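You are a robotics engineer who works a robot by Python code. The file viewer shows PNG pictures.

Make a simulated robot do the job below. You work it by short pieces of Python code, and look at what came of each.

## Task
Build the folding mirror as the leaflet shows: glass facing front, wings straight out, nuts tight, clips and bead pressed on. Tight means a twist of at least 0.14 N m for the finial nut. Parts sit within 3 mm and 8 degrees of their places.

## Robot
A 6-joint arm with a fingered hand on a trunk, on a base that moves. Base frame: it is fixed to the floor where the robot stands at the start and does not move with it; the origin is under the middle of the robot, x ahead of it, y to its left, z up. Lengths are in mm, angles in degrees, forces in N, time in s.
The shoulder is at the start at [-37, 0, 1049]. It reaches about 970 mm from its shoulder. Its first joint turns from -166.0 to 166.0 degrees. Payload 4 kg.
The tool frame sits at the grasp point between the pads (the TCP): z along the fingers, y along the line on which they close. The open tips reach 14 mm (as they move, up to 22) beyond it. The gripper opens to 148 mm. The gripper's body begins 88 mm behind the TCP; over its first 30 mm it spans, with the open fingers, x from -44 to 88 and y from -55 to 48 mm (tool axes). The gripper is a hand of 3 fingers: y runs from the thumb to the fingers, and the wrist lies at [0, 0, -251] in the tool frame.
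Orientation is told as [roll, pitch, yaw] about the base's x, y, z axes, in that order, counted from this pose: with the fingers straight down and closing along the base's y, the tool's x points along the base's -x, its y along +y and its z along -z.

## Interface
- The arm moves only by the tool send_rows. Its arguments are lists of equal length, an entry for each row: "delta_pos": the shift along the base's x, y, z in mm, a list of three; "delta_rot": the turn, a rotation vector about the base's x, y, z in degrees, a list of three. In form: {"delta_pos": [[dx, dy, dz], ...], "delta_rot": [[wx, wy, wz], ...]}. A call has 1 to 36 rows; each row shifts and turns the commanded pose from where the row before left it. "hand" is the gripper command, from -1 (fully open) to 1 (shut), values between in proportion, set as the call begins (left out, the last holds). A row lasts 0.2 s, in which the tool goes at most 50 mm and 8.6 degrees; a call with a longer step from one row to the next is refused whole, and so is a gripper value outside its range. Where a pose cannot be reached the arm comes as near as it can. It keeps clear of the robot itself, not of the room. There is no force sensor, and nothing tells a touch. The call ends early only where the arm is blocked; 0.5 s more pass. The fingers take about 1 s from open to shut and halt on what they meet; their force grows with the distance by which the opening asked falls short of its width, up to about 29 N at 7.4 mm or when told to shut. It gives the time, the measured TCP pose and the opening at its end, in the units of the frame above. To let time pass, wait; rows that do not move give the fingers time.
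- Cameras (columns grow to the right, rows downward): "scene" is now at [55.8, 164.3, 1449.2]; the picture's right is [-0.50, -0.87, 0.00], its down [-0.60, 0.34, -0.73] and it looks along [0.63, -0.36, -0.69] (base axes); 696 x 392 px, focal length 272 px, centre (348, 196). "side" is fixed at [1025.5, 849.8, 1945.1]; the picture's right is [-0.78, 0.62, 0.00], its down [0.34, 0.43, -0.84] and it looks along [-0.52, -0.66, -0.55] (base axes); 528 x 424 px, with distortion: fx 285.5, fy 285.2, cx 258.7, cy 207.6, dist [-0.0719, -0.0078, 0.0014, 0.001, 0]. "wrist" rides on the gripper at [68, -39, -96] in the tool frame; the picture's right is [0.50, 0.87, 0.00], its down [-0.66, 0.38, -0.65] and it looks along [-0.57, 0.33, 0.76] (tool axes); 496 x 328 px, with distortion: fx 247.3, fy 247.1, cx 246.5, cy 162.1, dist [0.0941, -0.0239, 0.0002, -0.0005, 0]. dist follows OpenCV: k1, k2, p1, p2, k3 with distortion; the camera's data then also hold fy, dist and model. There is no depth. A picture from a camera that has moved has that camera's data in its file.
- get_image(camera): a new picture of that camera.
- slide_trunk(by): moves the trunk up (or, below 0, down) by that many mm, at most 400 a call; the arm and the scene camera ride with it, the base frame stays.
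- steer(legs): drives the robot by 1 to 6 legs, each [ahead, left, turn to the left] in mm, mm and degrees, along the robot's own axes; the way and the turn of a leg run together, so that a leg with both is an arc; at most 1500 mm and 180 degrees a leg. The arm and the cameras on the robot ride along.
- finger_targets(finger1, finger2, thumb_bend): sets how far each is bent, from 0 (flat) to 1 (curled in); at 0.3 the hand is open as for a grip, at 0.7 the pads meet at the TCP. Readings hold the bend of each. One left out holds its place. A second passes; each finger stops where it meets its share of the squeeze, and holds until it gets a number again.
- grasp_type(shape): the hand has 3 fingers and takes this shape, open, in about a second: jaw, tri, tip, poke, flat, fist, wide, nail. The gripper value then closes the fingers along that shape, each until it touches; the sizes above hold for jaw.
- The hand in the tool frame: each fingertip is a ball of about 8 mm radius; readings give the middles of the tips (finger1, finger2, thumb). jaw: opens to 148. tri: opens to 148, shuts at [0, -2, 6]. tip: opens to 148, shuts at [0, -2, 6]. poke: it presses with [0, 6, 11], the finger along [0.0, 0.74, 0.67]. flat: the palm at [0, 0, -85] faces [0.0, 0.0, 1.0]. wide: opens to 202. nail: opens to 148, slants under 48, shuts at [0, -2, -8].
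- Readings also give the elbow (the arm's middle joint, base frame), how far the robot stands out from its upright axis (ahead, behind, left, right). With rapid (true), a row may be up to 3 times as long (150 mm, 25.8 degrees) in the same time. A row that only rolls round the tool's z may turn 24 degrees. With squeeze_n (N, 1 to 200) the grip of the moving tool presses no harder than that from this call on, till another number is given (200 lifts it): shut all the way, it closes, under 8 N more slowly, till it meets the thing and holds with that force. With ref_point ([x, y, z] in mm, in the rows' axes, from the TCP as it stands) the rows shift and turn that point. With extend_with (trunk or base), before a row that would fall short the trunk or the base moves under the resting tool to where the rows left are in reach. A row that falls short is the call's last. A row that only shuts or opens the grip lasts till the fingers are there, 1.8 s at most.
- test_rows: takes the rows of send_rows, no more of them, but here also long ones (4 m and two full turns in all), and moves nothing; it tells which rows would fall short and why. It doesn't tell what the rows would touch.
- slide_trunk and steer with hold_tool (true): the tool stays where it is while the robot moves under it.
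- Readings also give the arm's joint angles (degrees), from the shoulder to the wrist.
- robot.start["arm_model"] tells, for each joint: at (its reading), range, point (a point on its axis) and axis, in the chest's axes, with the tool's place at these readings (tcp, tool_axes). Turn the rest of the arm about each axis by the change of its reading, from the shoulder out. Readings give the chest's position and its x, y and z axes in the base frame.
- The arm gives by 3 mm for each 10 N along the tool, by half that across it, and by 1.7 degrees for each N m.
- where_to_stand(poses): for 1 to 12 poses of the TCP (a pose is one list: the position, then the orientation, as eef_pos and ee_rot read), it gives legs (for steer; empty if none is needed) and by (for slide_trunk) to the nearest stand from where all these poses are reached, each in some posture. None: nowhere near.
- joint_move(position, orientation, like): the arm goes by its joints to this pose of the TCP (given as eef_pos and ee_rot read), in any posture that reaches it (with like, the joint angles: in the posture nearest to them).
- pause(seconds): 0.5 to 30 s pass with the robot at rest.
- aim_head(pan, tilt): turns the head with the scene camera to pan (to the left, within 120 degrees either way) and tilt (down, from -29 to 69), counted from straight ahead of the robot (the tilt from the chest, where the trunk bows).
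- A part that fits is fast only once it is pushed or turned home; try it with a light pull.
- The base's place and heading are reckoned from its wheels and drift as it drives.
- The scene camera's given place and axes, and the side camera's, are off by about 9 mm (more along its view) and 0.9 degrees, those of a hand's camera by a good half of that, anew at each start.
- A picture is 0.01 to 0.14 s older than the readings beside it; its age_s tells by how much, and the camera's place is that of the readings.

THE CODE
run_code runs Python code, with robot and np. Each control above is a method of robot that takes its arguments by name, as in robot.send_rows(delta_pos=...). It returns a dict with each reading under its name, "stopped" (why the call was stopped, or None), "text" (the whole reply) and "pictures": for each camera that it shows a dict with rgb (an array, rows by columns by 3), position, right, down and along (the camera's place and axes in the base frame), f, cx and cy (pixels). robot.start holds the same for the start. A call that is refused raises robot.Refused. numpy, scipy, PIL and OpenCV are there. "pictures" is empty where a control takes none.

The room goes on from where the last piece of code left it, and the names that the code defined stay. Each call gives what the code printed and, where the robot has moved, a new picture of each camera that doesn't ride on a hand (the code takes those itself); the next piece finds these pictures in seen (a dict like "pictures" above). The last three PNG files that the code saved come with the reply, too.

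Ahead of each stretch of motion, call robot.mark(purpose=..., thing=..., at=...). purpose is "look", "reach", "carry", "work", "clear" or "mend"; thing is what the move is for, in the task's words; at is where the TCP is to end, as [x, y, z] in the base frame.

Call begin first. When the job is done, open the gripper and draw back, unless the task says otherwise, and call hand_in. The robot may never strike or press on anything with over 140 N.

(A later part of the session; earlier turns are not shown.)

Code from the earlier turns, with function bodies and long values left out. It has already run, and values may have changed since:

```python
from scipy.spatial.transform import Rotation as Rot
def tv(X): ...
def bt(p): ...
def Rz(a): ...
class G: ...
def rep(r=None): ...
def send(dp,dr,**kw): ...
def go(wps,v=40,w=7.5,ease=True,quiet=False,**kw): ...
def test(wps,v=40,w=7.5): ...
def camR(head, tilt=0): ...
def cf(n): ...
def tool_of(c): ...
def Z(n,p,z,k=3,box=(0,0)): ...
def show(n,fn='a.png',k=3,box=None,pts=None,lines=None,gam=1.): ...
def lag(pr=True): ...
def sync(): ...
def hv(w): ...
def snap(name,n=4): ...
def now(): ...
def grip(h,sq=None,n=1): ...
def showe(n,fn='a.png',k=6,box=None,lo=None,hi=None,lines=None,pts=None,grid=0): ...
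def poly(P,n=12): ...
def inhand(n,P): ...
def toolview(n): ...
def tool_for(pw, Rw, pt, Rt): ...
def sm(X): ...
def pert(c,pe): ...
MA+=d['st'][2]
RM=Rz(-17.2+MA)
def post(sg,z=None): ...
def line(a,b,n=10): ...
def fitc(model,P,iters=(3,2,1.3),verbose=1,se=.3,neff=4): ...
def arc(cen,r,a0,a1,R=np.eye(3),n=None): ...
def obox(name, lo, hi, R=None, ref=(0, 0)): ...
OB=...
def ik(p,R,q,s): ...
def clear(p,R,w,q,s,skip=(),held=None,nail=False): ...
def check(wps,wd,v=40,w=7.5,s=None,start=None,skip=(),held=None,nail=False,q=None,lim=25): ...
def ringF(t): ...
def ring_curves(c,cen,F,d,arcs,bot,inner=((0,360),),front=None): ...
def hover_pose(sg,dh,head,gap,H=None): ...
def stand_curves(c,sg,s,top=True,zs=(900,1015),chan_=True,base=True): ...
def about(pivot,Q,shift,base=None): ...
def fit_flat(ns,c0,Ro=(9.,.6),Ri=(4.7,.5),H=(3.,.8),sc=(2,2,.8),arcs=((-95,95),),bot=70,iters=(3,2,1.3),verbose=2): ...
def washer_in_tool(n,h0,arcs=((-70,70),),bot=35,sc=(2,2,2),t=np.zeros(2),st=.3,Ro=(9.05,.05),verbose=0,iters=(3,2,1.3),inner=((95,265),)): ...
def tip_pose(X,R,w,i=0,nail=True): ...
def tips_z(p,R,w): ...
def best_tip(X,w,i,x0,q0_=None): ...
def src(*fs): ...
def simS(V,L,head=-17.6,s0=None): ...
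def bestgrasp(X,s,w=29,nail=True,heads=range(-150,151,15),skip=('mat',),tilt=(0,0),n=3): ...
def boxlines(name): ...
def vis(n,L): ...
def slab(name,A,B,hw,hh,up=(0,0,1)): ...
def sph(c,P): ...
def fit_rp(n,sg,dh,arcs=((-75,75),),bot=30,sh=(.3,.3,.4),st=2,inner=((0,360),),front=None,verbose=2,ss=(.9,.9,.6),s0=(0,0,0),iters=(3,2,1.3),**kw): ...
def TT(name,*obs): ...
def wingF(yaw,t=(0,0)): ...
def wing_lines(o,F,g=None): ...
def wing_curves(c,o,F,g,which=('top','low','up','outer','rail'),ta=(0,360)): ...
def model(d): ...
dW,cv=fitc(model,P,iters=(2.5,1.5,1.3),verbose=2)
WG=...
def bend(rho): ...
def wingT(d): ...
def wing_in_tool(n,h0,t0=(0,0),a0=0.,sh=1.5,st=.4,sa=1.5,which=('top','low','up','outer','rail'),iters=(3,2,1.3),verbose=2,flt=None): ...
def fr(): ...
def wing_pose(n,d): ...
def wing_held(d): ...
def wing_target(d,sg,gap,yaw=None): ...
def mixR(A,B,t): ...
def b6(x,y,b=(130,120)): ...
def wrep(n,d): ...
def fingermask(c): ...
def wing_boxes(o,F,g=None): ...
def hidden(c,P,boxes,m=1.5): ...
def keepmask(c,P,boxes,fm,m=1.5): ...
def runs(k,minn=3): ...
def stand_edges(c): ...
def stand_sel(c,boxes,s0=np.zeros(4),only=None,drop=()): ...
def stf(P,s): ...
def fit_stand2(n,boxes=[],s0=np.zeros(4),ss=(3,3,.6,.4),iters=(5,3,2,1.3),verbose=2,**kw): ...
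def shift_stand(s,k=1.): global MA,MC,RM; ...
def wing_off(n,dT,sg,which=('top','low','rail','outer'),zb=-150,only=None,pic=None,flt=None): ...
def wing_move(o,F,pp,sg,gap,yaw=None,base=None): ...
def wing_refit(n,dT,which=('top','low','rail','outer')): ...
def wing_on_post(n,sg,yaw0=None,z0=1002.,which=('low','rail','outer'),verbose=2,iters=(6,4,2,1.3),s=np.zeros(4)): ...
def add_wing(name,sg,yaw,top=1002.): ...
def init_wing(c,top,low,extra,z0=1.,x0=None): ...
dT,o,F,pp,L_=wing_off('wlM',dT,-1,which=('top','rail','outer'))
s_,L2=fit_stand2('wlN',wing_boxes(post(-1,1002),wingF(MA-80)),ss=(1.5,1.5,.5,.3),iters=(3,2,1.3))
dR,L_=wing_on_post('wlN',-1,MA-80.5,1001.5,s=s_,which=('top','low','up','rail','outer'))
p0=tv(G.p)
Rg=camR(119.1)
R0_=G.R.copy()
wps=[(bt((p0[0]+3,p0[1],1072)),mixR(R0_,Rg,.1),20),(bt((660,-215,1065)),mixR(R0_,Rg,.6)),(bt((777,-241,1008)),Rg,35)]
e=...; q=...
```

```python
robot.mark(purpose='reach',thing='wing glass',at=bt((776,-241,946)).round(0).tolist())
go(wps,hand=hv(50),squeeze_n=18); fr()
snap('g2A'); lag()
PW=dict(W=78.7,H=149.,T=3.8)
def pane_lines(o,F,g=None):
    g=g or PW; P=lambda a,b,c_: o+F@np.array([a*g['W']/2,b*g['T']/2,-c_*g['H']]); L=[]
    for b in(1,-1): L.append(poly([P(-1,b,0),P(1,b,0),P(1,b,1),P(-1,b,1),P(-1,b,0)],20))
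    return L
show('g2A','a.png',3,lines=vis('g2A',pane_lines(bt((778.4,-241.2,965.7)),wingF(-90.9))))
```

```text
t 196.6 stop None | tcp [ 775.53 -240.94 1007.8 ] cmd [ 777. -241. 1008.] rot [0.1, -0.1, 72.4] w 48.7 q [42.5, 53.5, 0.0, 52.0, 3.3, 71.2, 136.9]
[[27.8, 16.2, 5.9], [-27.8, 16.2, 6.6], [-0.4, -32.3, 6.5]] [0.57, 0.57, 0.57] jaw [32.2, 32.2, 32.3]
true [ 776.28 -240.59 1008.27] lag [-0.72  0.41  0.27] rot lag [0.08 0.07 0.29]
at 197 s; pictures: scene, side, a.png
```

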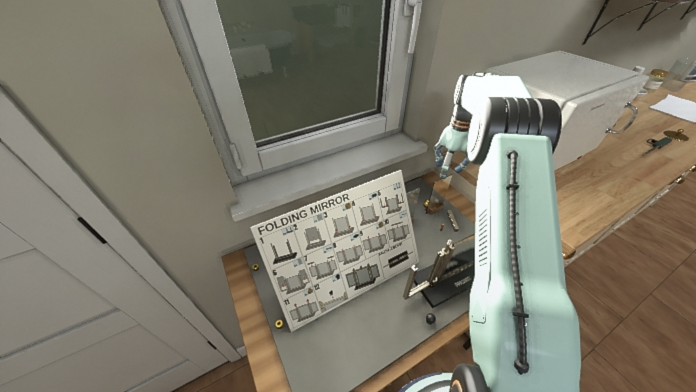

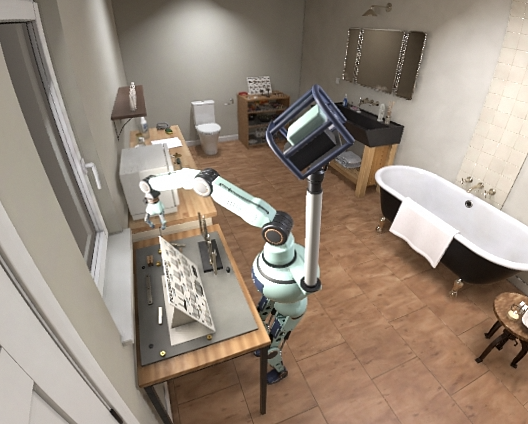

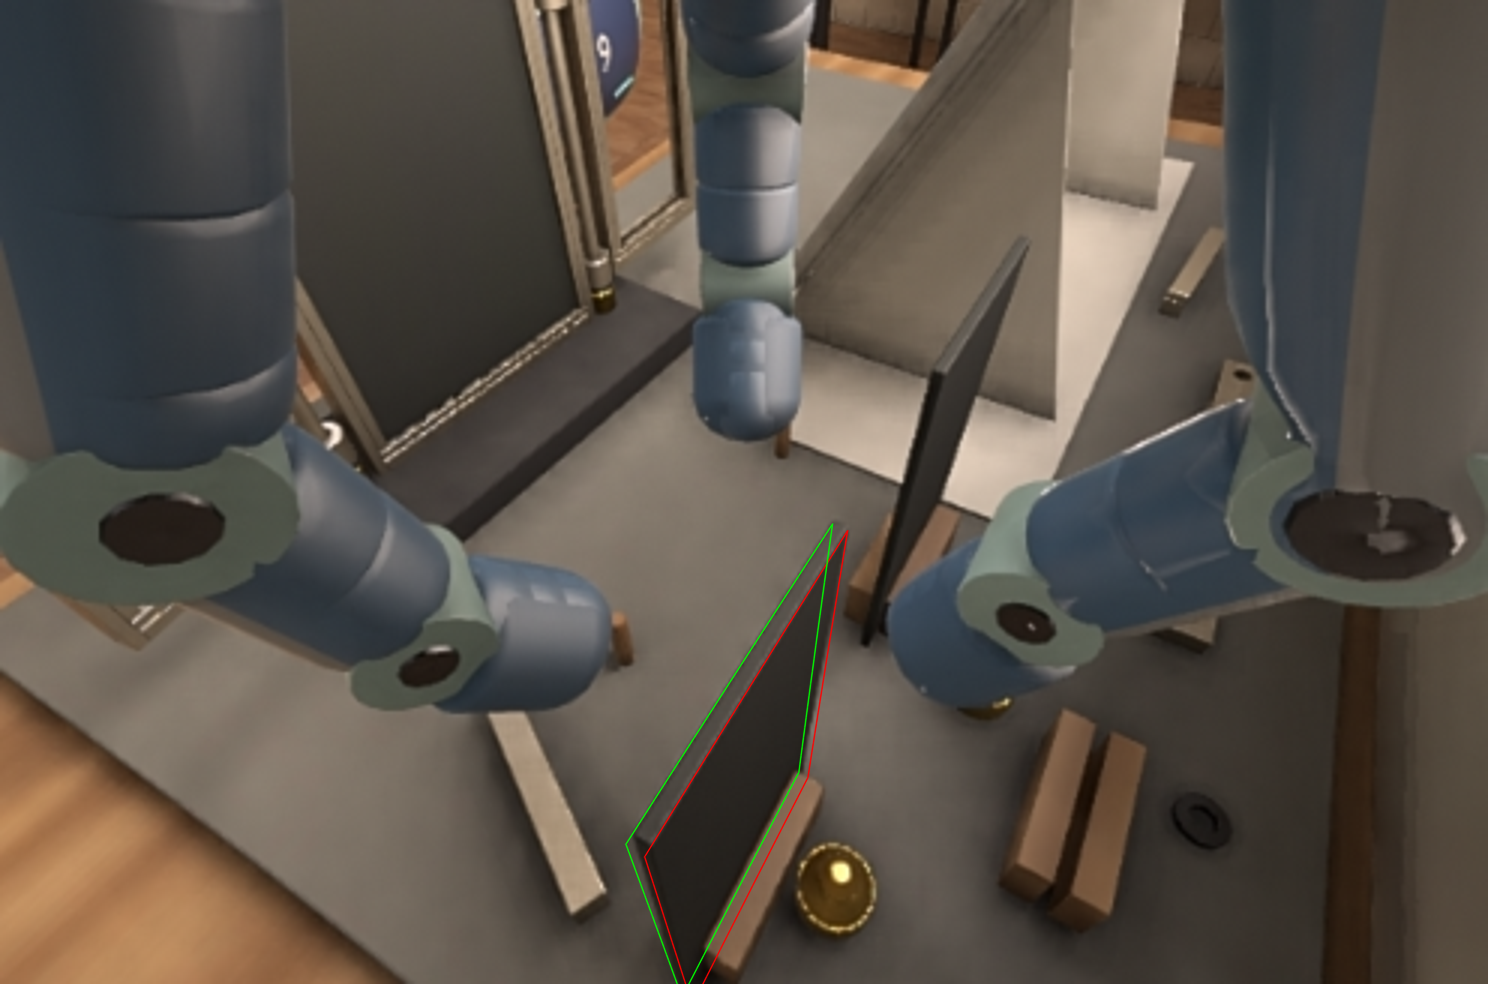

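```python
def box_edge_list(cam,lo,hi,inset=.06,sil_only=False,n=None):
    "cam in box coords. returns (id, t-array) of visible edges; id=(axis,(s_j,s_k))"
    out=[]
    for i in range(3):
        j,k=(i+1)%3,(i+2)%3
        for a in(0,1):
            for b in(0,1):
                fj=(cam[j]>hi[j]) if a else (cam[j]<lo[j]); fk=(cam[k]>hi[k]) if b else (cam[k]<lo[k])
                if (fj or fk) and not(sil_only and fj and fk): out.append((i,a,b,not(fj and fk)))
    return out
def edge_P(e,lo,hi,t):
    i,a,b=e[:3]; j,k=(i+1)%3,(i+2)%3; P=np.zeros((len(t),3)); P[:,i]=lo[i]+(hi[i]-lo[i])*t; P[:,j]=hi[j] if a else lo[j]; P[:,k]=hi[k] if b else lo[k]; return P
def ename(e):
    i,a,b=e[:3]; j,k=(i+1)%3,(i+2)%3; return 'xyz'[i]+':'+'-+'[a]+'xyz'[j]+'-+'[b]+'xyz'[k]
def box_sel(c,o,F,lo,hi,boxes=(),fm=None,keep=None,m=1.5,step=2.5):
    fm=fingermask(c) if fm is None else fm; cam=(c['position']-o)@F; sel=[]
    for e in box_edge_list(cam,lo,hi):
        Ln=hi[e[0]]-lo[e[0]]; ins=min(.25,2/Ln); t=np.linspace(ins,1-ins,max(3,min(40,int(Ln/step)))); P=o+edge_P(e,lo,hi,t)@F.T
        if keep and not keep(e): continue
        k=keepmask(c,P,list(boxes),fm,m); sel+=[(e,t[r]) for r in runs(k)]
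    return sel
def box_curves(c,sel,o,F,lo,hi,pre=''): return [(c,o+edge_P(e,lo,hi,t)@F.T,pre+ename(e)) for e,t in sel]
def pane_box(g): return np.array([-g['W']/2,-g['T']/2,-g['H']]),np.array([g['W']/2,g['T']/2,0])
def obb(*names): return [OB[n][1:] for n in names]
o1=bt((781.5,-101.3,965.7)); o2=bt((778.4,-241.2,965.7)); F0=wingF(-90.9); lo,hi=pane_box(PW)
OB['stand1']=obox('stand1',(769,-127,812),(794,-76,835)); OB['stand2']=obox('stand2',(766,-267,812),(791,-216,835))
views={'g2A':[],'wrA':wing_boxes(dW['o'],wingF(130.7)),'wrC':wing_boxes(dW['o'],wingF(130.7)),'w3A':obb('leaf')}
kp=lambda e: e[3] or (e[0]==0 and e[2]==1)
SEL={(n,i):box_sel(cf(n),o,F0,lo,hi,views[n]+obb('stand1','stand2'),keep=kp) for n in ('g2A','wrA','wrC') for i,o in((1,o1),(2,o2))}
def model(d):
    cv=[]; lo,hi=pane_box(d)
    for (n,i),sel in SEL.items():
        c=cf(n) if n=='g2A' else pert(cf(n),d['pe']+(0 if n=='wrA' else d['pe2']))
        cv+=box_curves(c,sel,d['o%d'%i],wingF(d['y%d'%i],d['t%d'%i]),lo,hi,n+str(i))
    return cv,np.zeros(1)
dG,cv=fitc(model,dict(o1=(o1,2.),o2=(o2,2.),y1=(-90.9,2),y2=(-90.9,2),t1=(np.zeros(2),1),t2=(np.zeros(2),1),W=(78.7,1),H=(149.,3),T=(3.8,.4),pe=(np.zeros(6),np.array([.1,.1,.2,2,2,.5])),pe2=(np.zeros(6),np.array([.07,.07,.07,.6,.6,.5]))),iters=(4,2.5,1.5,1.3),verbose=2)
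print(tv(dG['o1']),tv(dG['o2']))
showe('g2A','a.png',4,(180,60,380,328),lines=[x[1] for x in cv if x[2].startswith('g2A')],lo=0,hi=140)
```

```text
cost 105.2 o1 [ 715.65 -326.44  966.33]+-[0.19 1.01 0.67] | o2 [ 672.69 -459.97  967.13]+-[0.1  0.38 0.68] | y1 -90.69+-0.14 | y2 -90.64+-0.14 | t1 [0.02 1.07]+-[0.16 0.12] | t2 [0.53 0.91]+-[0.1  0.08] | W 77.18+-0.4 | H 151.75+-0.92 | T 3.83+-0.08 | pe [-0.01  0.    0.32 -0.96 -0.49  0.67]+-[0.09 0.08 0.09 0.53 0.86 0.25] | pe2 [-0.01 -0.01 -0.01 -0.17 -0.43 -0.35]+-[0.05 0.05 0.05 0.22 0.24 0.21]
  g2A1x:-y+z:-0.29/0.32(n31,S33); g2A1x:+y+z:0.25/0.26(n30,S62); g2A1y:-z+x:-0.05/0.05(n3,S70); g2A1y:+z-x:0.04/0.04(n3,S19); g2A1z:-x+y:0.13/0.16(n39,S76); g2A1z:+x-y:-0.06/0.08(n40,S77); g2A2x:-y+z:-0.02/0.02(n31,S50); g2A2x:+y+z:0.12/0.12(n31,S59); g2A2y:+z-x:0.16/0.30(n3,S16); g2A2z:-x+y:0.03/0.07(n39,S74); g2A2z:+x-y:0.04/0.10(n29,S43); wrA1x:-y+z:0.99/1.00(n31,S72); wrA1x:+y+z:-0.03/0.08(n31,S79); wrA1y:+z-x:-0.11/0.11(n3,S54); wrA1z:-x-y:-0.08/0.11(n38,S26); wrA1z:+x+y:0.11/0.21(n14,S68); wrA2x:-y-z:0.37/0.37(n5,S11); wrA2x:-y+z:-0.14/0.28(n28,S53); wrA2x:+y+z:-0.12/0.22(n28,S38); wrA2y:-z-x:0.09/0.09(n3,S36); wrA2z:-x+y:-0.05/0.14(n40,S53); wrA2z:+x-y:-0.02/0.09(n29,S19); wrC1x:-y+z:-0.09/0.72(n31,S88); wrC1x:+y+z:-0.05/0.07(n31,S103); wrC1y:+z-x:0.09/0.09(n3,S98); wrC1z:-x-y:-0.30/0.48(n10,S71); wrC1z:+x+y:0.12/0.16(n12,S85); wrC2x:-y-z:-0.09/0.14(n4,S10); wrC2x:-y+z:-0.03/0.08(n5,S113); wrC2x:+y+z:0.01/0.01(n2,S40); wrC2y:-z-x:0.05/0.05(n3,S79); wrC2y:+z+x:-0.14/0.14(n2,S34); wrC2z:-x+y:-0.02/0.05(n19,S52); wrC2z:+x-y:0.07/0.11(n39,S29)
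[ 780.18 -100.21  966.33] [ 778.62 -240.48  967.13]
at 197 s; pictures: a.png
```

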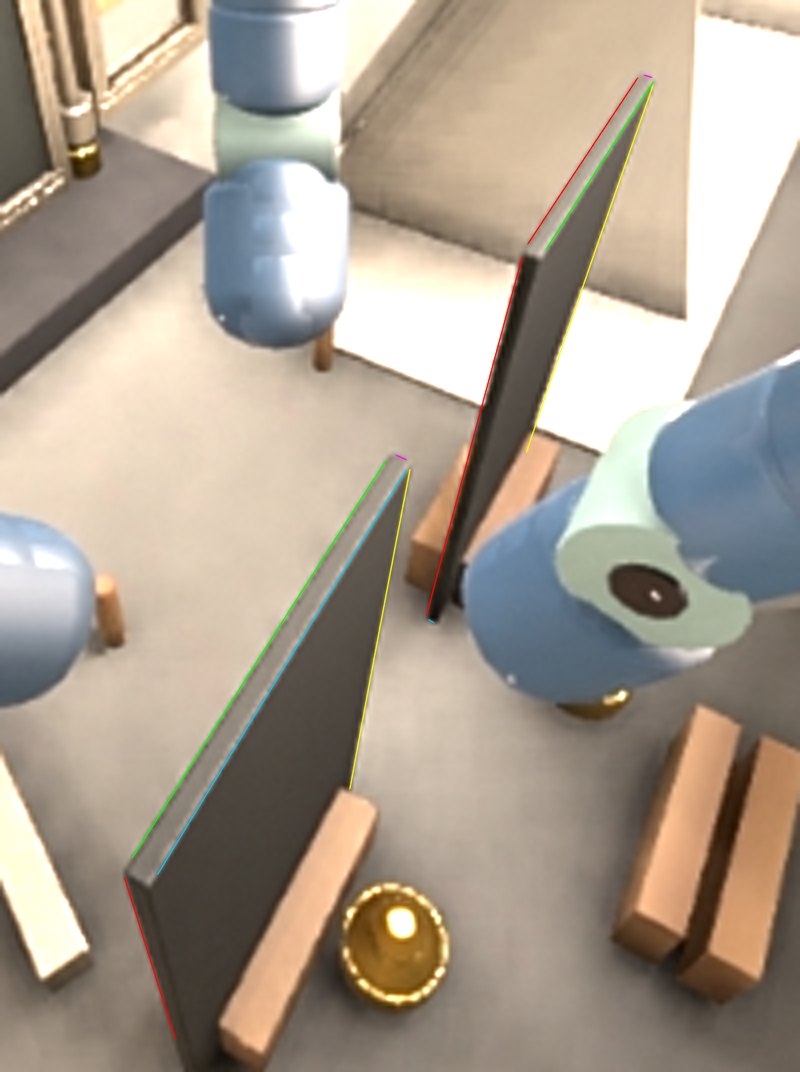

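```python
PW=dict(W=77.5,H=151.,T=3.83)
F2=wingF(dG['y2'],dG['t2']); o2=dG['o2']; R=camR(dG['y2']+210)
e=G.p-now()[0]
pg=o2+F2@np.array([0,0,-26.])+np.array([0,0,6.])+R[:,1]*2.5
go([(pg+e*[1,1,0],R,18)],hand=hv(34)); fr()
snap('g2B'); lag()
PT0=np.array([[-1.,0,0],[0,1,0],[0,0,-1]])  # pane axes in the tool frame
def paneT(d): return Rot.from_rotvec(np.radians(d['r'])).as_matrix()@PT0
def pane_in_tool(n,d0,boxes=(),sh=(1.,1.,1.),sr=(1,1,1.5),iters=(3,2,1.3),verbose=2,free=False,keep=None):
    c=toolview(n); lo,hi=pane_box(PW); pT,RT=tool_of(n)
    bx=[((a-pT)@RT,RT.T@R_,h) for a,R_,h in boxes]
    sel=box_sel(c,d0['h'],paneT(d0),lo,hi,bx,keep=keep or kp)
    def model(d):
        lo,hi=pane_box(d if free else PW); return box_curves(c,sel,d['h'],paneT(d),lo,hi),np.zeros(1)
    P=dict(h=(d0['h'],np.array(sh)),r=(d0['r'],np.array(sr)))
    if free: P.update(W=(PW['W'],.6),H=(PW['H'],1.5),T=(PW['T'],.1))
    d,cv=fitc(model,P,iters=iters,verbose=verbose); return d,[inhand(n,x[1]) for x in cv]
pT,RT=tool_of('g2B'); Ft=RT.T@F2; print(Ft.round(2))
```

```text
t 197.9 stop None | tcp [ 776.41 -241.41  946.4 ] cmd [ 776.38 -240.77  947.13] rot [-0.1, 0.0, 72.3] w 33.0 q [42.3, 57.2, 0.0, 55.0, 3.5, 64.5, 136.6]
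[[21.1, 12.9, 5.9], [-20.9, 12.4, 5.7], [0.0, -25.1, 6.0]] [0.61, 0.61, 0.61] jaw [24.7, 24.3, 25.1]
true [ 776.58 -241.62  946.54] lag [ 0.2  -0.86 -0.6 ] rot lag [ 0.02 -0.07 -0.02]
[[ 1.    0.    0.  ]
 [ 0.   -1.   -0.02]
 [ 0.    0.02 -1.  ]]
at 198 s; pictures: scene, side
```

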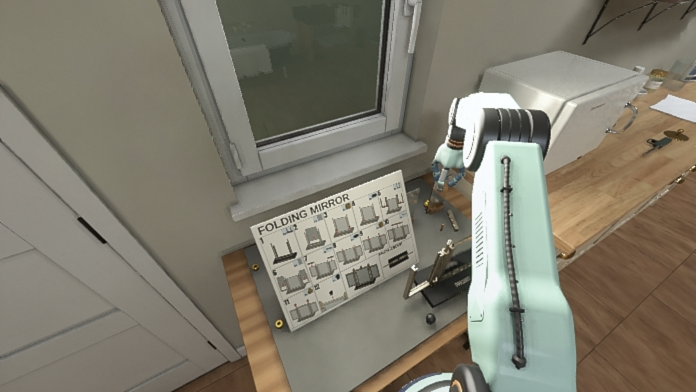

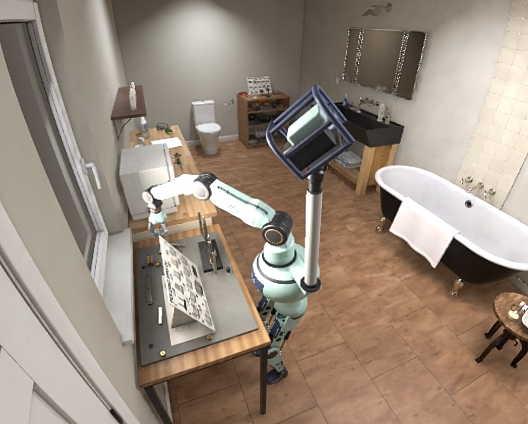

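```python
PT0=np.diag([1.,-1,-1])
d0=dict(h=(o2-pT)@RT,r=Rot.from_matrix(Ft@PT0.T).as_rotvec(degrees=True)); print(d0)
dP,L_=pane_in_tool('g2B',d0,obb('stand2'))
showe('g2B','a.png',4,(130,60,360,328),lines=L_,lo=0,hi=200)
print('pane y at tip level',dP['h']+paneT(dP)@[0,0,-26.])
```

```text
{'h': array([ -1.17,  -2.06, -20.59]), 'r': array([-1.09, -0.21,  0.18])}
cost 26.2 h [ -0.64  -3.26 -18.46]+-[0.17 0.07 0.14] | r [-1.05  0.08  0.14]+-[0.05 0.08 0.08]
  x:-y+z:0.20/0.20(n9,S112); x:-y+z:-0.19/0.19(n3,S44); x:-y+z:-0.11/0.11(n6,S75); x:-y+z:0.66/0.66(n3,S29); x:+y-z:-0.11/0.23(n4,S8); x:+y+z:-0.01/0.12(n30,S64); y:-z+x:-0.06/0.06(n3,S35); y:+z-x:0.04/0.07(n3,S75); z:-x+y:0.03/0.09(n39,S67); z:+x-y:-0.10/0.11(n39,S42)
pane y at tip level [-0.61 -2.78  7.53]
at 198 s; pictures: a.png
```

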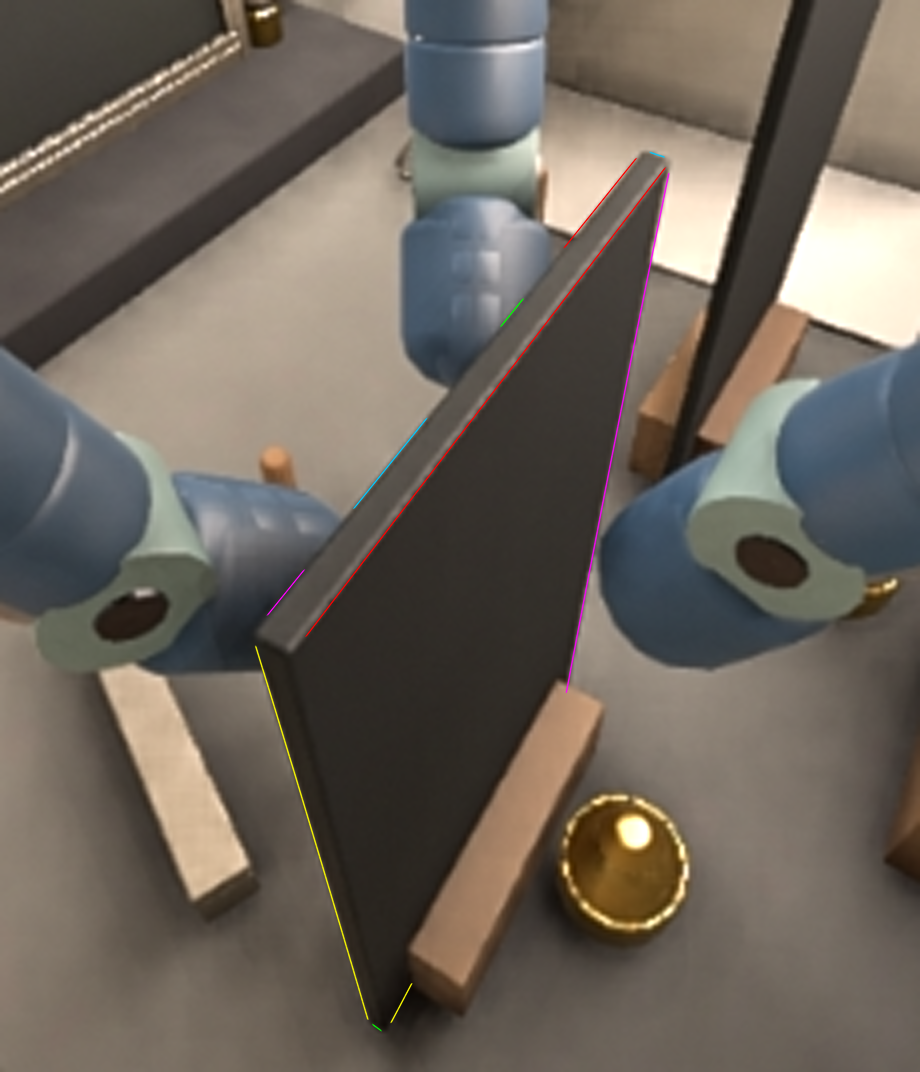

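```python
grip(1,18,1); grip(1,18,1)
robot.mark(purpose='carry',thing='wing glass',at=bt((547,-247,990)).round(0).tolist())
send([[0,0,3],[0,0,8],[0,0,12],[0,0,12]],np.zeros((4,3))); rep(); fr()
snap('g2C'); lag()
dP,L_=pane_in_tool('g2C',dict(h=dP['h'],r=np.zeros(3)),obb('stand2'),sr=(2,2,3),iters=(6,4,2,1.3),free=True)
showe('g2C','a.png',4,(130,60,360,328),lines=L_,lo=0,hi=200)
```

```text
t 199.4 stop None | tcp [ 776.37 -241.63  946.9 ] cmd [ 776.38 -240.77  947.13] rot [0.1, 0.0, 72.4] w 3.9 q [42.3, 57.1, 0.0, 55.0, 3.5, 64.5, 136.7]
[[5.8, 5.0, 7.1], [-9.6, 5.1, 4.8], [0.7, -10.4, 6.2]] [0.69, 0.69, 0.69]
t 199.8 stop None | tcp [ 776.6  -241.35  946.3 ] cmd [ 776.38 -240.77  947.13] rot [-0.2, -0.1, 72.4] w 2.3 q [42.3, 57.2, 0.0, 55.0, 3.5, 64.4, 136.6]
[[5.7, 6.6, 5.7], [-5.3, 6.1, 4.0], [0.2, -9.0, 5.3]] [0.71, 0.71, 0.7]
t 201.0 stop None | tcp [ 775.34 -241.    982.6 ] cmd [ 776.38 -240.77  982.13] rot [-0.2, 0.0, 72.4] w 2.3 q [42.4, 54.5, 0.0, 54.6, 3.5, 67.5, 136.7]
[[5.7, 6.6, 5.7], [-5.3, 6.1, 4.0], [0.2, -9.0, 5.3]] [0.71, 0.71, 0.7] jaw [8.7, 8.1, 9.0]
true [ 775.1  -240.29  982.65] lag [-1.28  0.48  0.52] rot lag [-0.01 -0.12 -0.01]
cost 71.3 h [ -0.66  -2.97 -18.97]+-[0.41 0.2  0.42] | r [0.04 0.62 0.02]+-[0.09 0.18 0.14] | W 77.39+-0.48 | H 152.11+-1.4 | T 3.76+-0.08
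  x:-y+z:0.71/0.74(n18,S57); x:-y+z:-0.01/0.26(n9,S45); x:+y-z:0.09/0.14(n28,S76); x:+y+z:-0.16/0.43(n31,S54); y:+z-x:0.06/0.55(n3,S5); z:-x+y:0.86/0.86(n6,S3); z:-x+y:-1.96/1.96(n2,S6); z:-x+y:0.23/0.36(n7,S116); z:+x-y:-0.14/0.66(n32,S9)
at 201 s; pictures: scene, side, a.png
```

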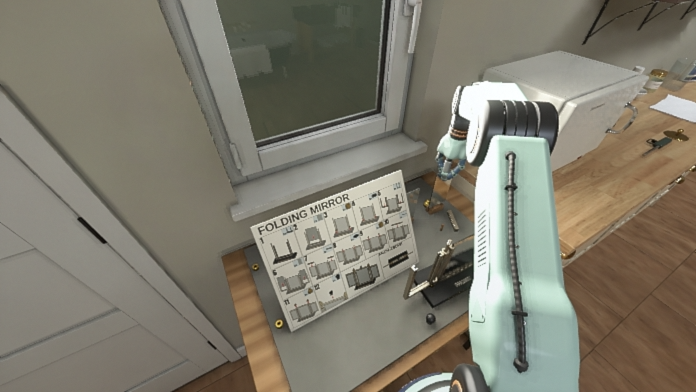

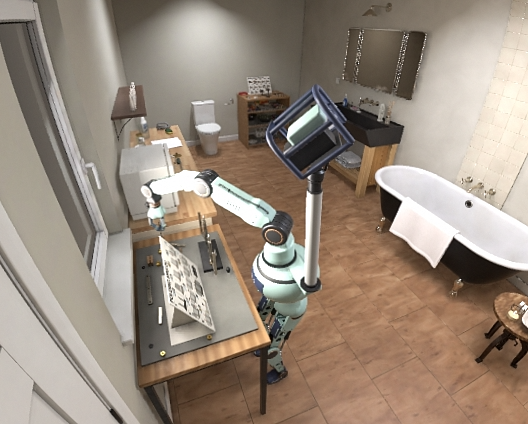

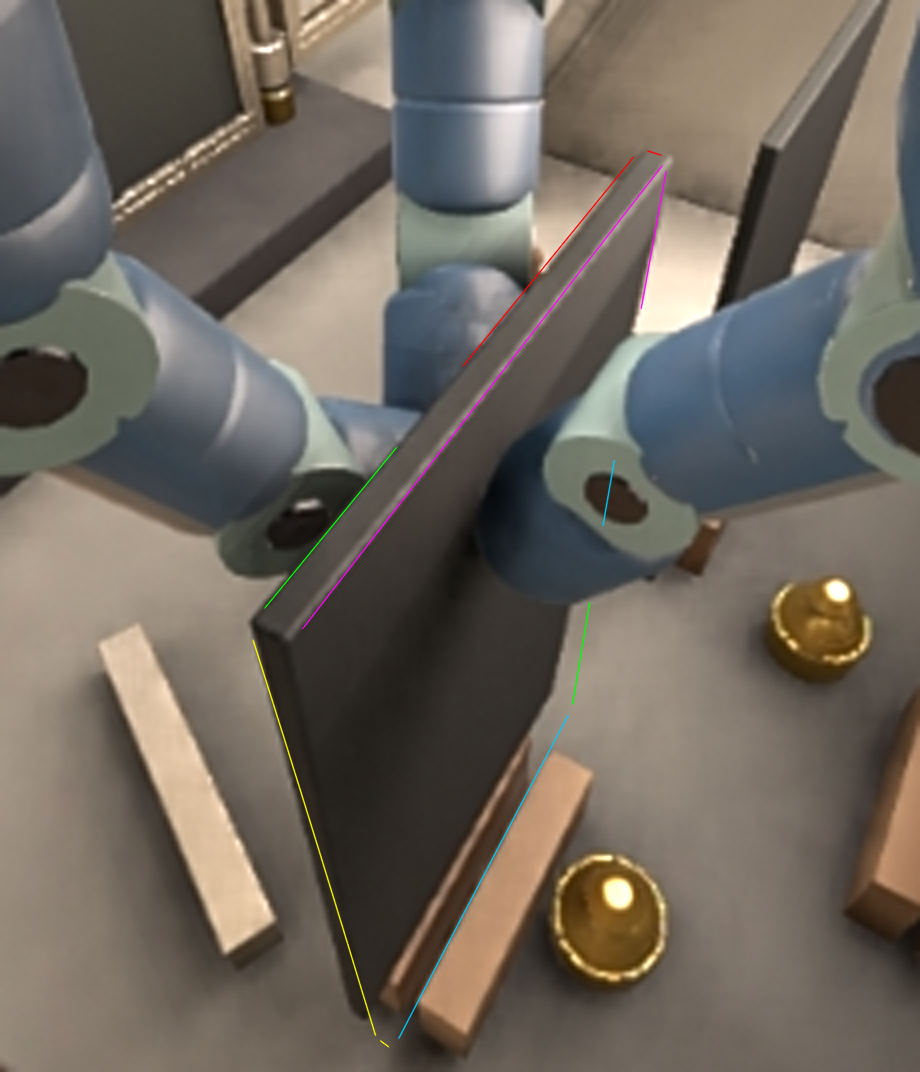

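```python
dP,L_=pane_in_tool('g2C',dict(h=np.array([-.7,-3.3,-18.6]),r=np.array([-2.3,0,0])),sr=(2,2,3),iters=(4,2,1.3),free=True)
showe('g2C','a.png',4,(130,60,360,328),lines=L_,lo=0,hi=200)
PW.update(W=77.6,H=float(dP['H']))
def pane_held(d):
    F=paneT(d); return np.array([np.r_[d['h']+F@[x,0,z],3] for x in np.linspace(-36,36,5) for z in np.linspace(-3,-PW['H']+3,8)])
UC=55.0
def pane_target(d,sg,yaw,gap,du=0.):
    Fw=wingF(yaw); ow=post(sg,0)+Fw@np.array([UC+du,0,1001.5+gap+PW['H']]); Fp=Fw if sg<0 else Fw@Rz(180)
    return tool_for(ow,Fp,d['h'],paneT(d))
ph,Rh=pane_target(dP,-1,dR['yaw'],14); print(tv(ph),tv(Rh[:,2])); R0_=G.R.copy()
for k in('g2',): OB.pop(k,None)
wps=[(bt((760,-243,1060)),mixR(R0_,Rh,.1),30),(bt((660,-246,1160)),mixR(R0_,Rh,.6)),(ph+bt((25,0,14)),Rh,35),(ph,Rh,15)]
check(wps,4,held=pane_held(dP),lim=40); test(wps)
```

```text
cost 23.9 h [ -1.24  -2.92 -18.46]+-[0.38 0.19 0.41] | r [-2.33  0.45  0.72]+-[0.07 0.1  0.1 ] | W 77.36+-0.46 | H 150.79+-1.3 | T 3.79+-0.07
  x:-y+z:0.01/0.21(n18,S58); x:-y+z:0.23/0.28(n9,S43); x:+y-z:-0.06/0.07(n30,S86); x:+y+z:-0.06/0.12(n31,S51); y:-z+x:-0.05/0.05(n3,S45); y:+z-x:-0.03/0.27(n3,S5); z:-x+y:-0.02/0.05(n11,S84); z:-x+y:-0.04/0.10(n8,S122); z:+x-y:-0.06/0.09(n40,S54)
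[ 541.41 -246.58 1147.73] [ 0.04  0.01 -1.  ]
   post-1:11.7 held@[541.0, -247.0, 1148.0]; wR:13.5 held@[541.0, -247.0, 1148.0]; stand2:14.8 held@[776.0, -241.0, 982.0]; fin2:23.5 held@[776.0, -241.0, 982.0]; mirror:28.7 held@[541.0, -247.0, 1148.0]; mat:37.3 held@[776.0, -241.0, 982.0]; clip2:39.9 held@[776.0, -241.0, 982.0]
   q end [ 63.  22.   0.  87.   7.  69. 108.]
13 every row is in reach
fingertips at the last pose, as now bent (base frame): [[437.0, -400.0, 1143.0], [439.0, -389.0, 1144.0], [453.0, -397.0, 1142.0]]
at 201 s; pictures: scene, side, a.png
```

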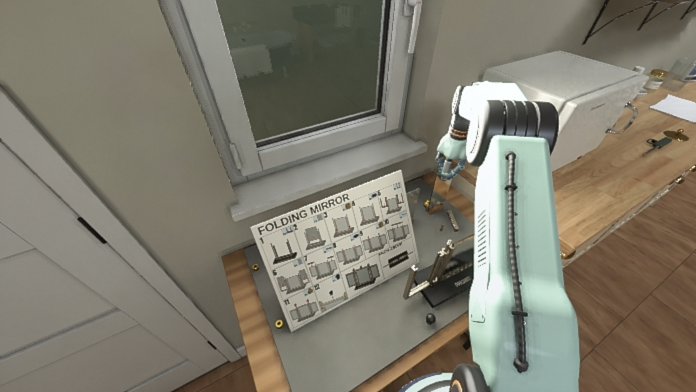

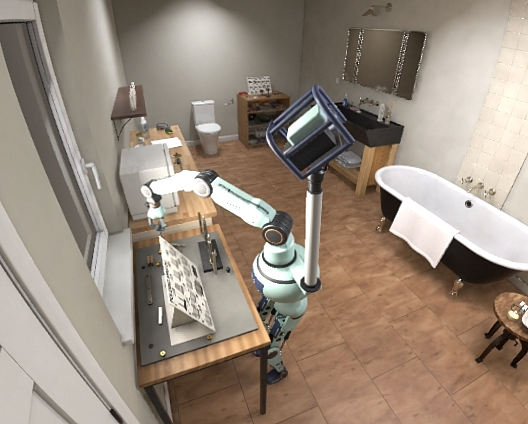

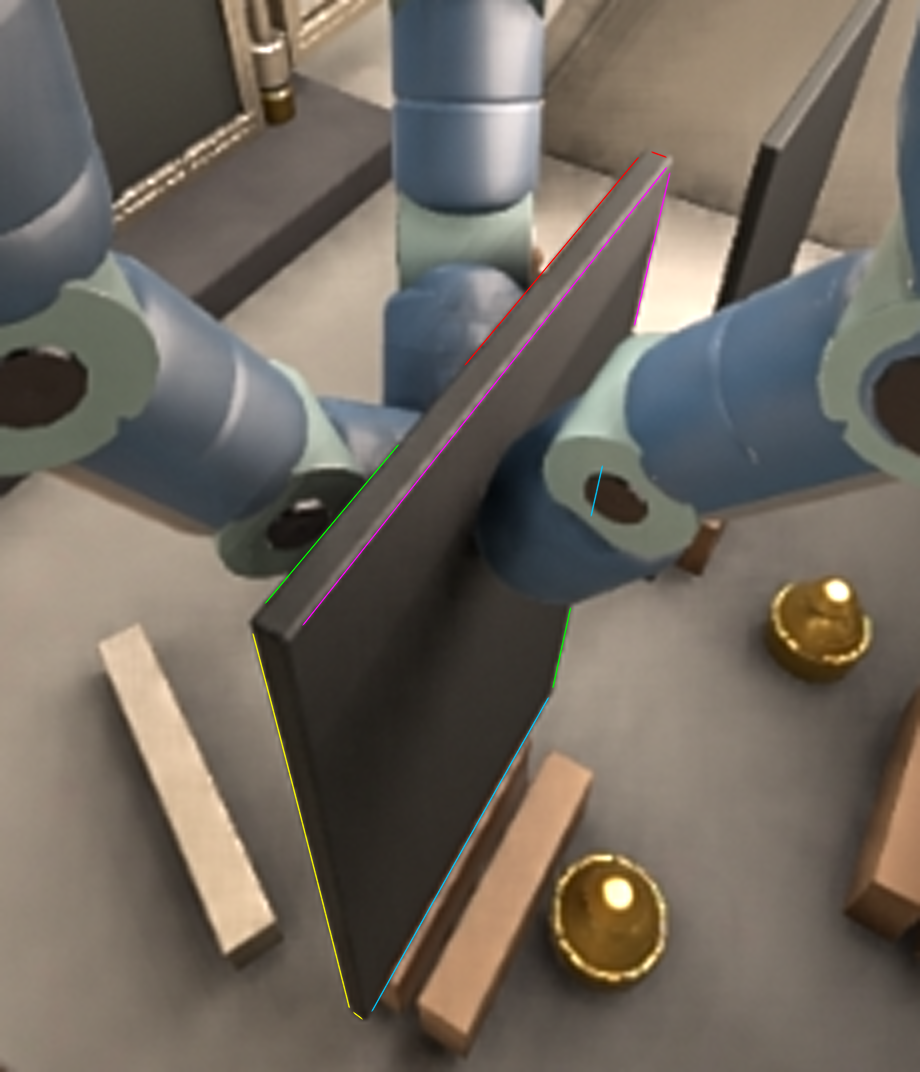

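```python
go(wps); fr()
snap('g2D'); lag()
dP,L_=pane_in_tool('g2D',dP,sr=(2,2,3),iters=(4,2,1.3))
show('g2D','a.png',3,lines=L_+vis('g2D',wing_lines(post(-1,1001.3),wingF(dR['yaw']))))
showe('g2D','b.png',8,(190,190,320,328),lo=0,hi=220)
```

```text
t 204.0 stop None | tcp [ 541.79 -246.72 1147.9 ] cmd [ 541.41 -246.58 1147.73] rot [-2.2, -0.3, 79.7] w 1.2 q [62.7, 22.2, 0.0, 87.0, 6.8, 68.4, 107.9]
[[5.7, 6.6, 5.7], [-5.3, 6.1, 4.0], [-0.4, -8.4, 5.9]] [0.71, 0.71, 0.7] jaw [8.7, 8.1, 8.4]
true [ 541.89 -246.66 1148.13] lag [ 0.48 -0.08  0.4 ] rot lag [-0.19  0.07  0.13]
cost 29.3 h [ -1.38  -2.9  -19.23]+-[0.25 0.2  0.48] | r [-2.71  0.81  0.71]+-[0.07 0.09 0.13]
  x:-y+z:0.72/1.07(n6,S29); x:+y-z:-0.08/0.19(n30,S40); x:+y+z:-0.30/0.30(n30,S43); y:-z+x:-0.06/0.06(n3,S152); z:-x+y:-0.22/0.29(n10,S10); z:-x+y:-0.03/0.11(n7,S18); z:+x-y:-0.03/0.07(n40,S101)
at 204 s; pictures: scene, side, a.png, b.png
```

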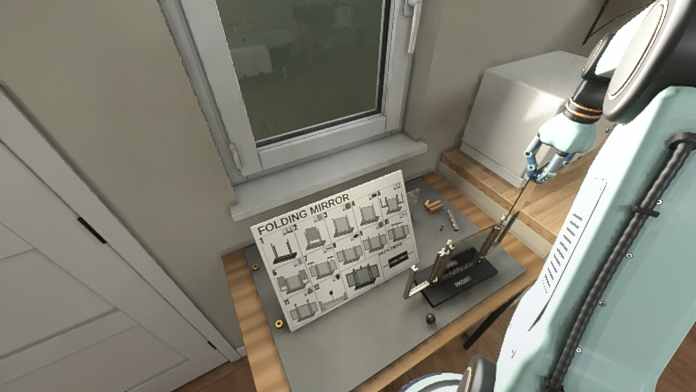

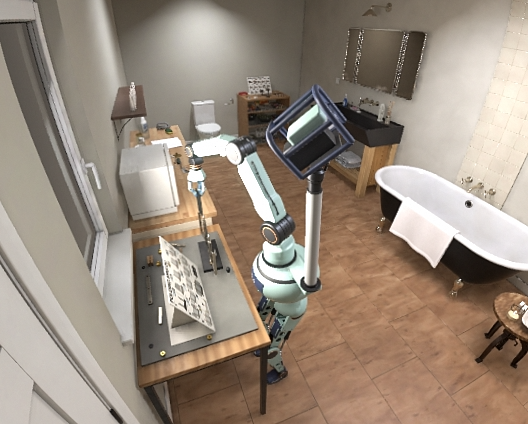

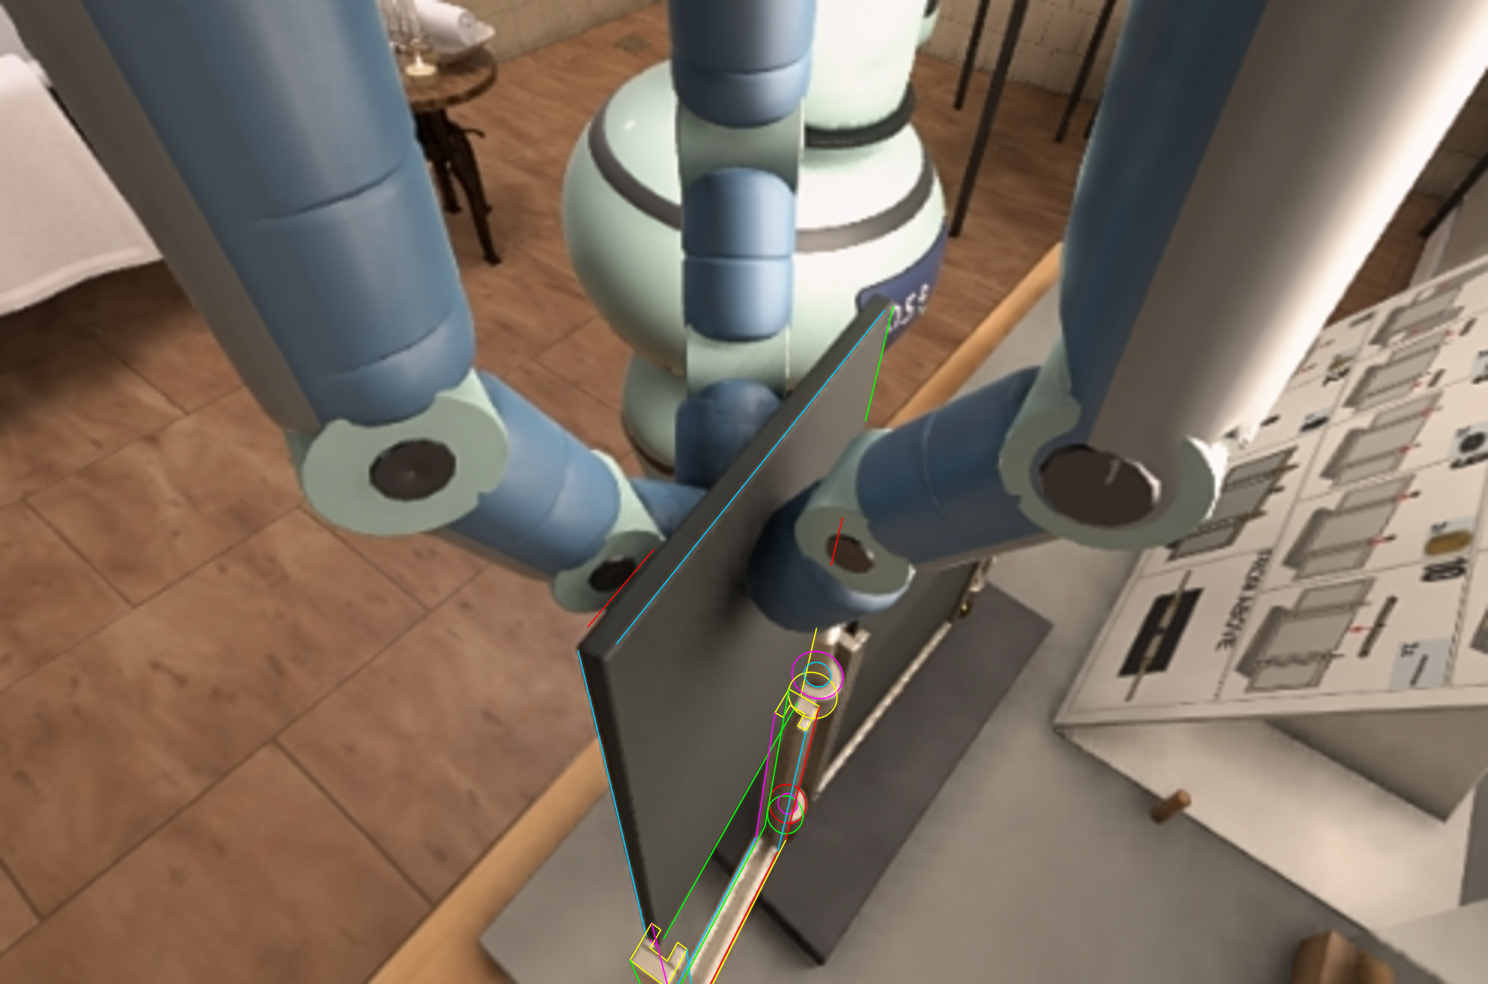

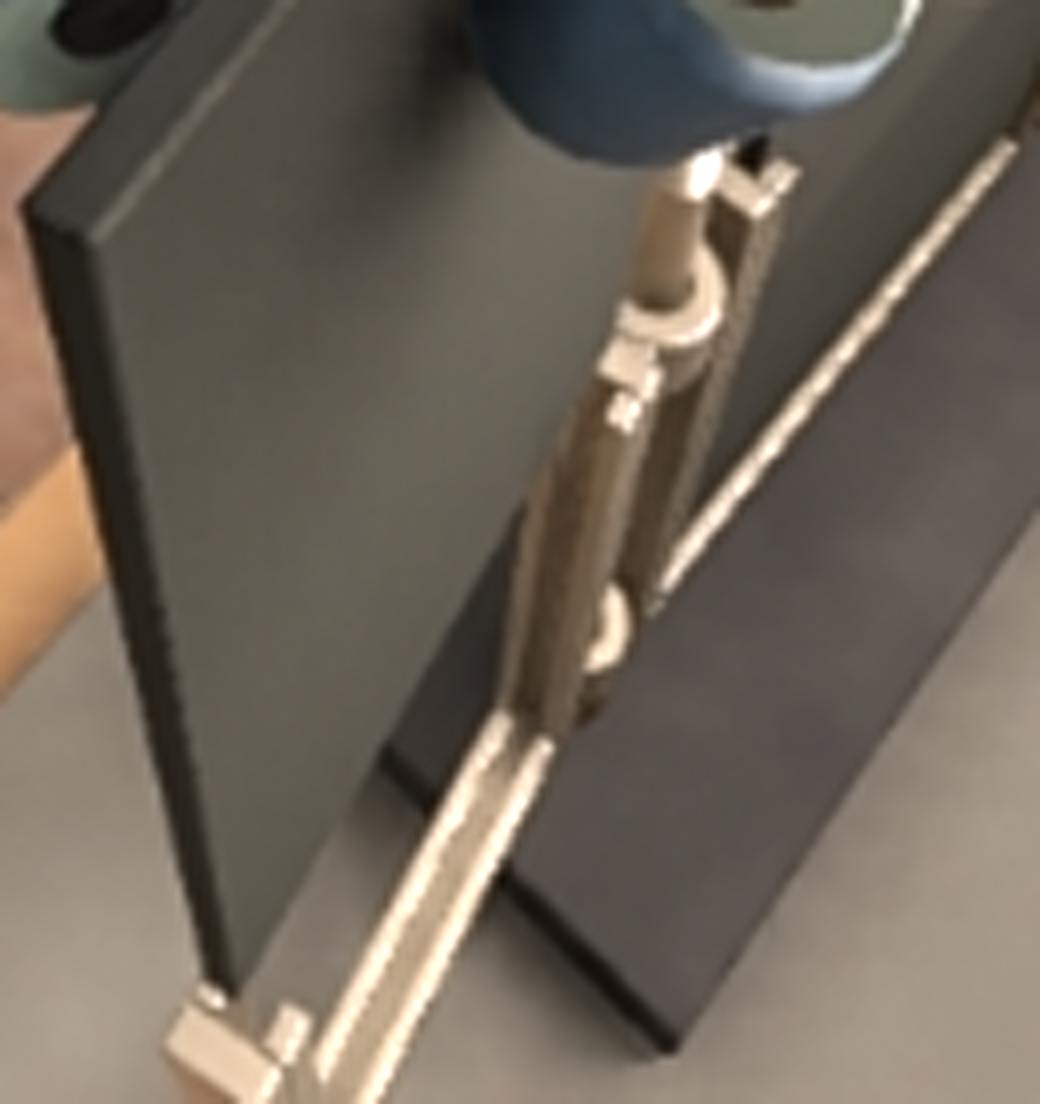

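```python
def wing_edges(c,o,F,g=None):
    g=g or WG; h=g['hw']; cam=(c['position']-o)@F; sg=np.sign(cam[1]); E=[]; um=g['u1']+5; uo=g['u4']-5
    for w in(h,-h):
        E.append((line((g['u1']+1,w,0),(g['u2']-1,w,0),5),'Us')); E.append((line((g['u3']+1,w,0),(g['u4']-1,w,0),5),'Os'))
        E.append((line((g['u2'],w*.6,0),(g['u2'],w*.88,0),3),'Ue')); E.append((line((g['u3'],w*.6,0),(g['u3'],w*.88,0),3),'Oe'))
        E.append((line((26,w,-g['zr']),(84,w,-g['zr']),16),'R'))
    E.append((line((um,-2,0),(um,2,0),3),'Uw')); E.append((line((uo,-2,0),(uo,2,0),3),'Ow')); E.append((line((g['u4'],-4.8,0),(g['u4'],4.8,0),5),'Oo'))
    E.append((arc((0,0,0),g['Ro'],50,310,n=20),'To')); E.append((arc((0,0,-g['z2']),g['Ro2'],50,310,n=20),'Lo'))
    return E
def fit_wing(n,sg,yaw0,boxes=[],xy0=(0,0),z0=1001.4,sxy=1.2,sz=.5,syaw=1.,iters=(3,2,1.3),verbose=2,drop=(),m=1.):
    c=cf(n); fm=fingermask(c); pos=lambda d:(post(sg,0)+RM@np.r_[d['xy'],d['z']],wingF(d['yaw']))
    o,F=pos(dict(xy=np.array(xy0,float),z=z0,yaw=yaw0)); sel=[]
    own=[(o+F@np.array(a,float),F,np.array(h,float)) for a,h in(((15,0,-76.5),(3.7,4.5,74)),((94.8,0,-76.5),(3.7,4.5,74)),((0,0,-35),(3,3,75)),((0,0,-9.5),(6.5,6.5,7)))]
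    for P,t in wing_edges(c,o,F):
        if t in drop: continue
        X=o+P@F.T; k=keepmask(c,X,list(boxes),fm,m)&~hidden(c,X,own,.3 if t in('R','Lo') else -.5)
        sel+=[(P[r],t) for r in runs(k)]
    def model(d):
        o,F=pos(d); return [(c,o+P@F.T,t) for P,t in sel],np.zeros(1)
    d,cv=fitc(model,dict(xy=(np.array(xy0,float),sxy),z=(z0,sz),yaw=(yaw0,syaw)),iters=iters,verbose=verbose); return d,pos(d),[x[1] for x in cv]
def pane_world(n,d):
    pT,RT=tool_of(n); return pT+RT@d['h'],RT@paneT(d)
def pane_bx(o,F): return [(o+F@[0,0,-PW['H']/2],F,np.array([PW['W']/2,PW['T']/2,PW['H']/2]))]
def pane_vs_wing(n,dP,sg,yaw,**kw):
    op,Fp=pane_world(n,dP); dw,(ow,Fw),L_=fit_wing(n,sg,yaw,pane_bx(op,Fp),**kw)
    cor=np.array([(op+Fp@[a*PW['W']/2,0,z]-ow)@Fw for z in(-PW['H'],0) for a in((-1,1) if sg<0 else(1,-1))]); print('inner/outer bottom, inner/outer top (u,w,z):\n',cor.round(2)); return dw,ow,Fw,op,Fp,L_
dw,ow,Fw,op,Fp,L2=pane_vs_wing('g2D',dP,-1,dR['yaw'])
showe('g2D','b.png',8,(190,190,320,328),lo=0,hi=220,lines=L2+L_)
```

```text
cost 19.8 xy [ 0.18 -0.7 ]+-[0.13 0.1 ] | z 1001.44+-0.37 | yaw -83.68+-0.11
  Us:0.31/0.31(n5,S112); Os:0.13/0.13(n2,S122); Ue:0.10/0.10(n3,S138); Oe:0.07/0.07(n3,S104); R:-0.13/0.13(n12,S171); Os:0.14/0.21(n3,S48); R:-0.38/0.38(n14,S146); Ow:-0.15/0.15(n3,S83); To:0.04/0.16(n9,S140); Lo:0.17/0.35(n9,S155)
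inner/outer bottom, inner/outer top (u,w,z):
 [[ 16.83  -1.    14.88]
 [ 94.43  -1.2   15.61]
 [ 15.41   0.22 165.66]
 [ 93.01   0.02 166.39]]
at 204 s; pictures: b.png
```

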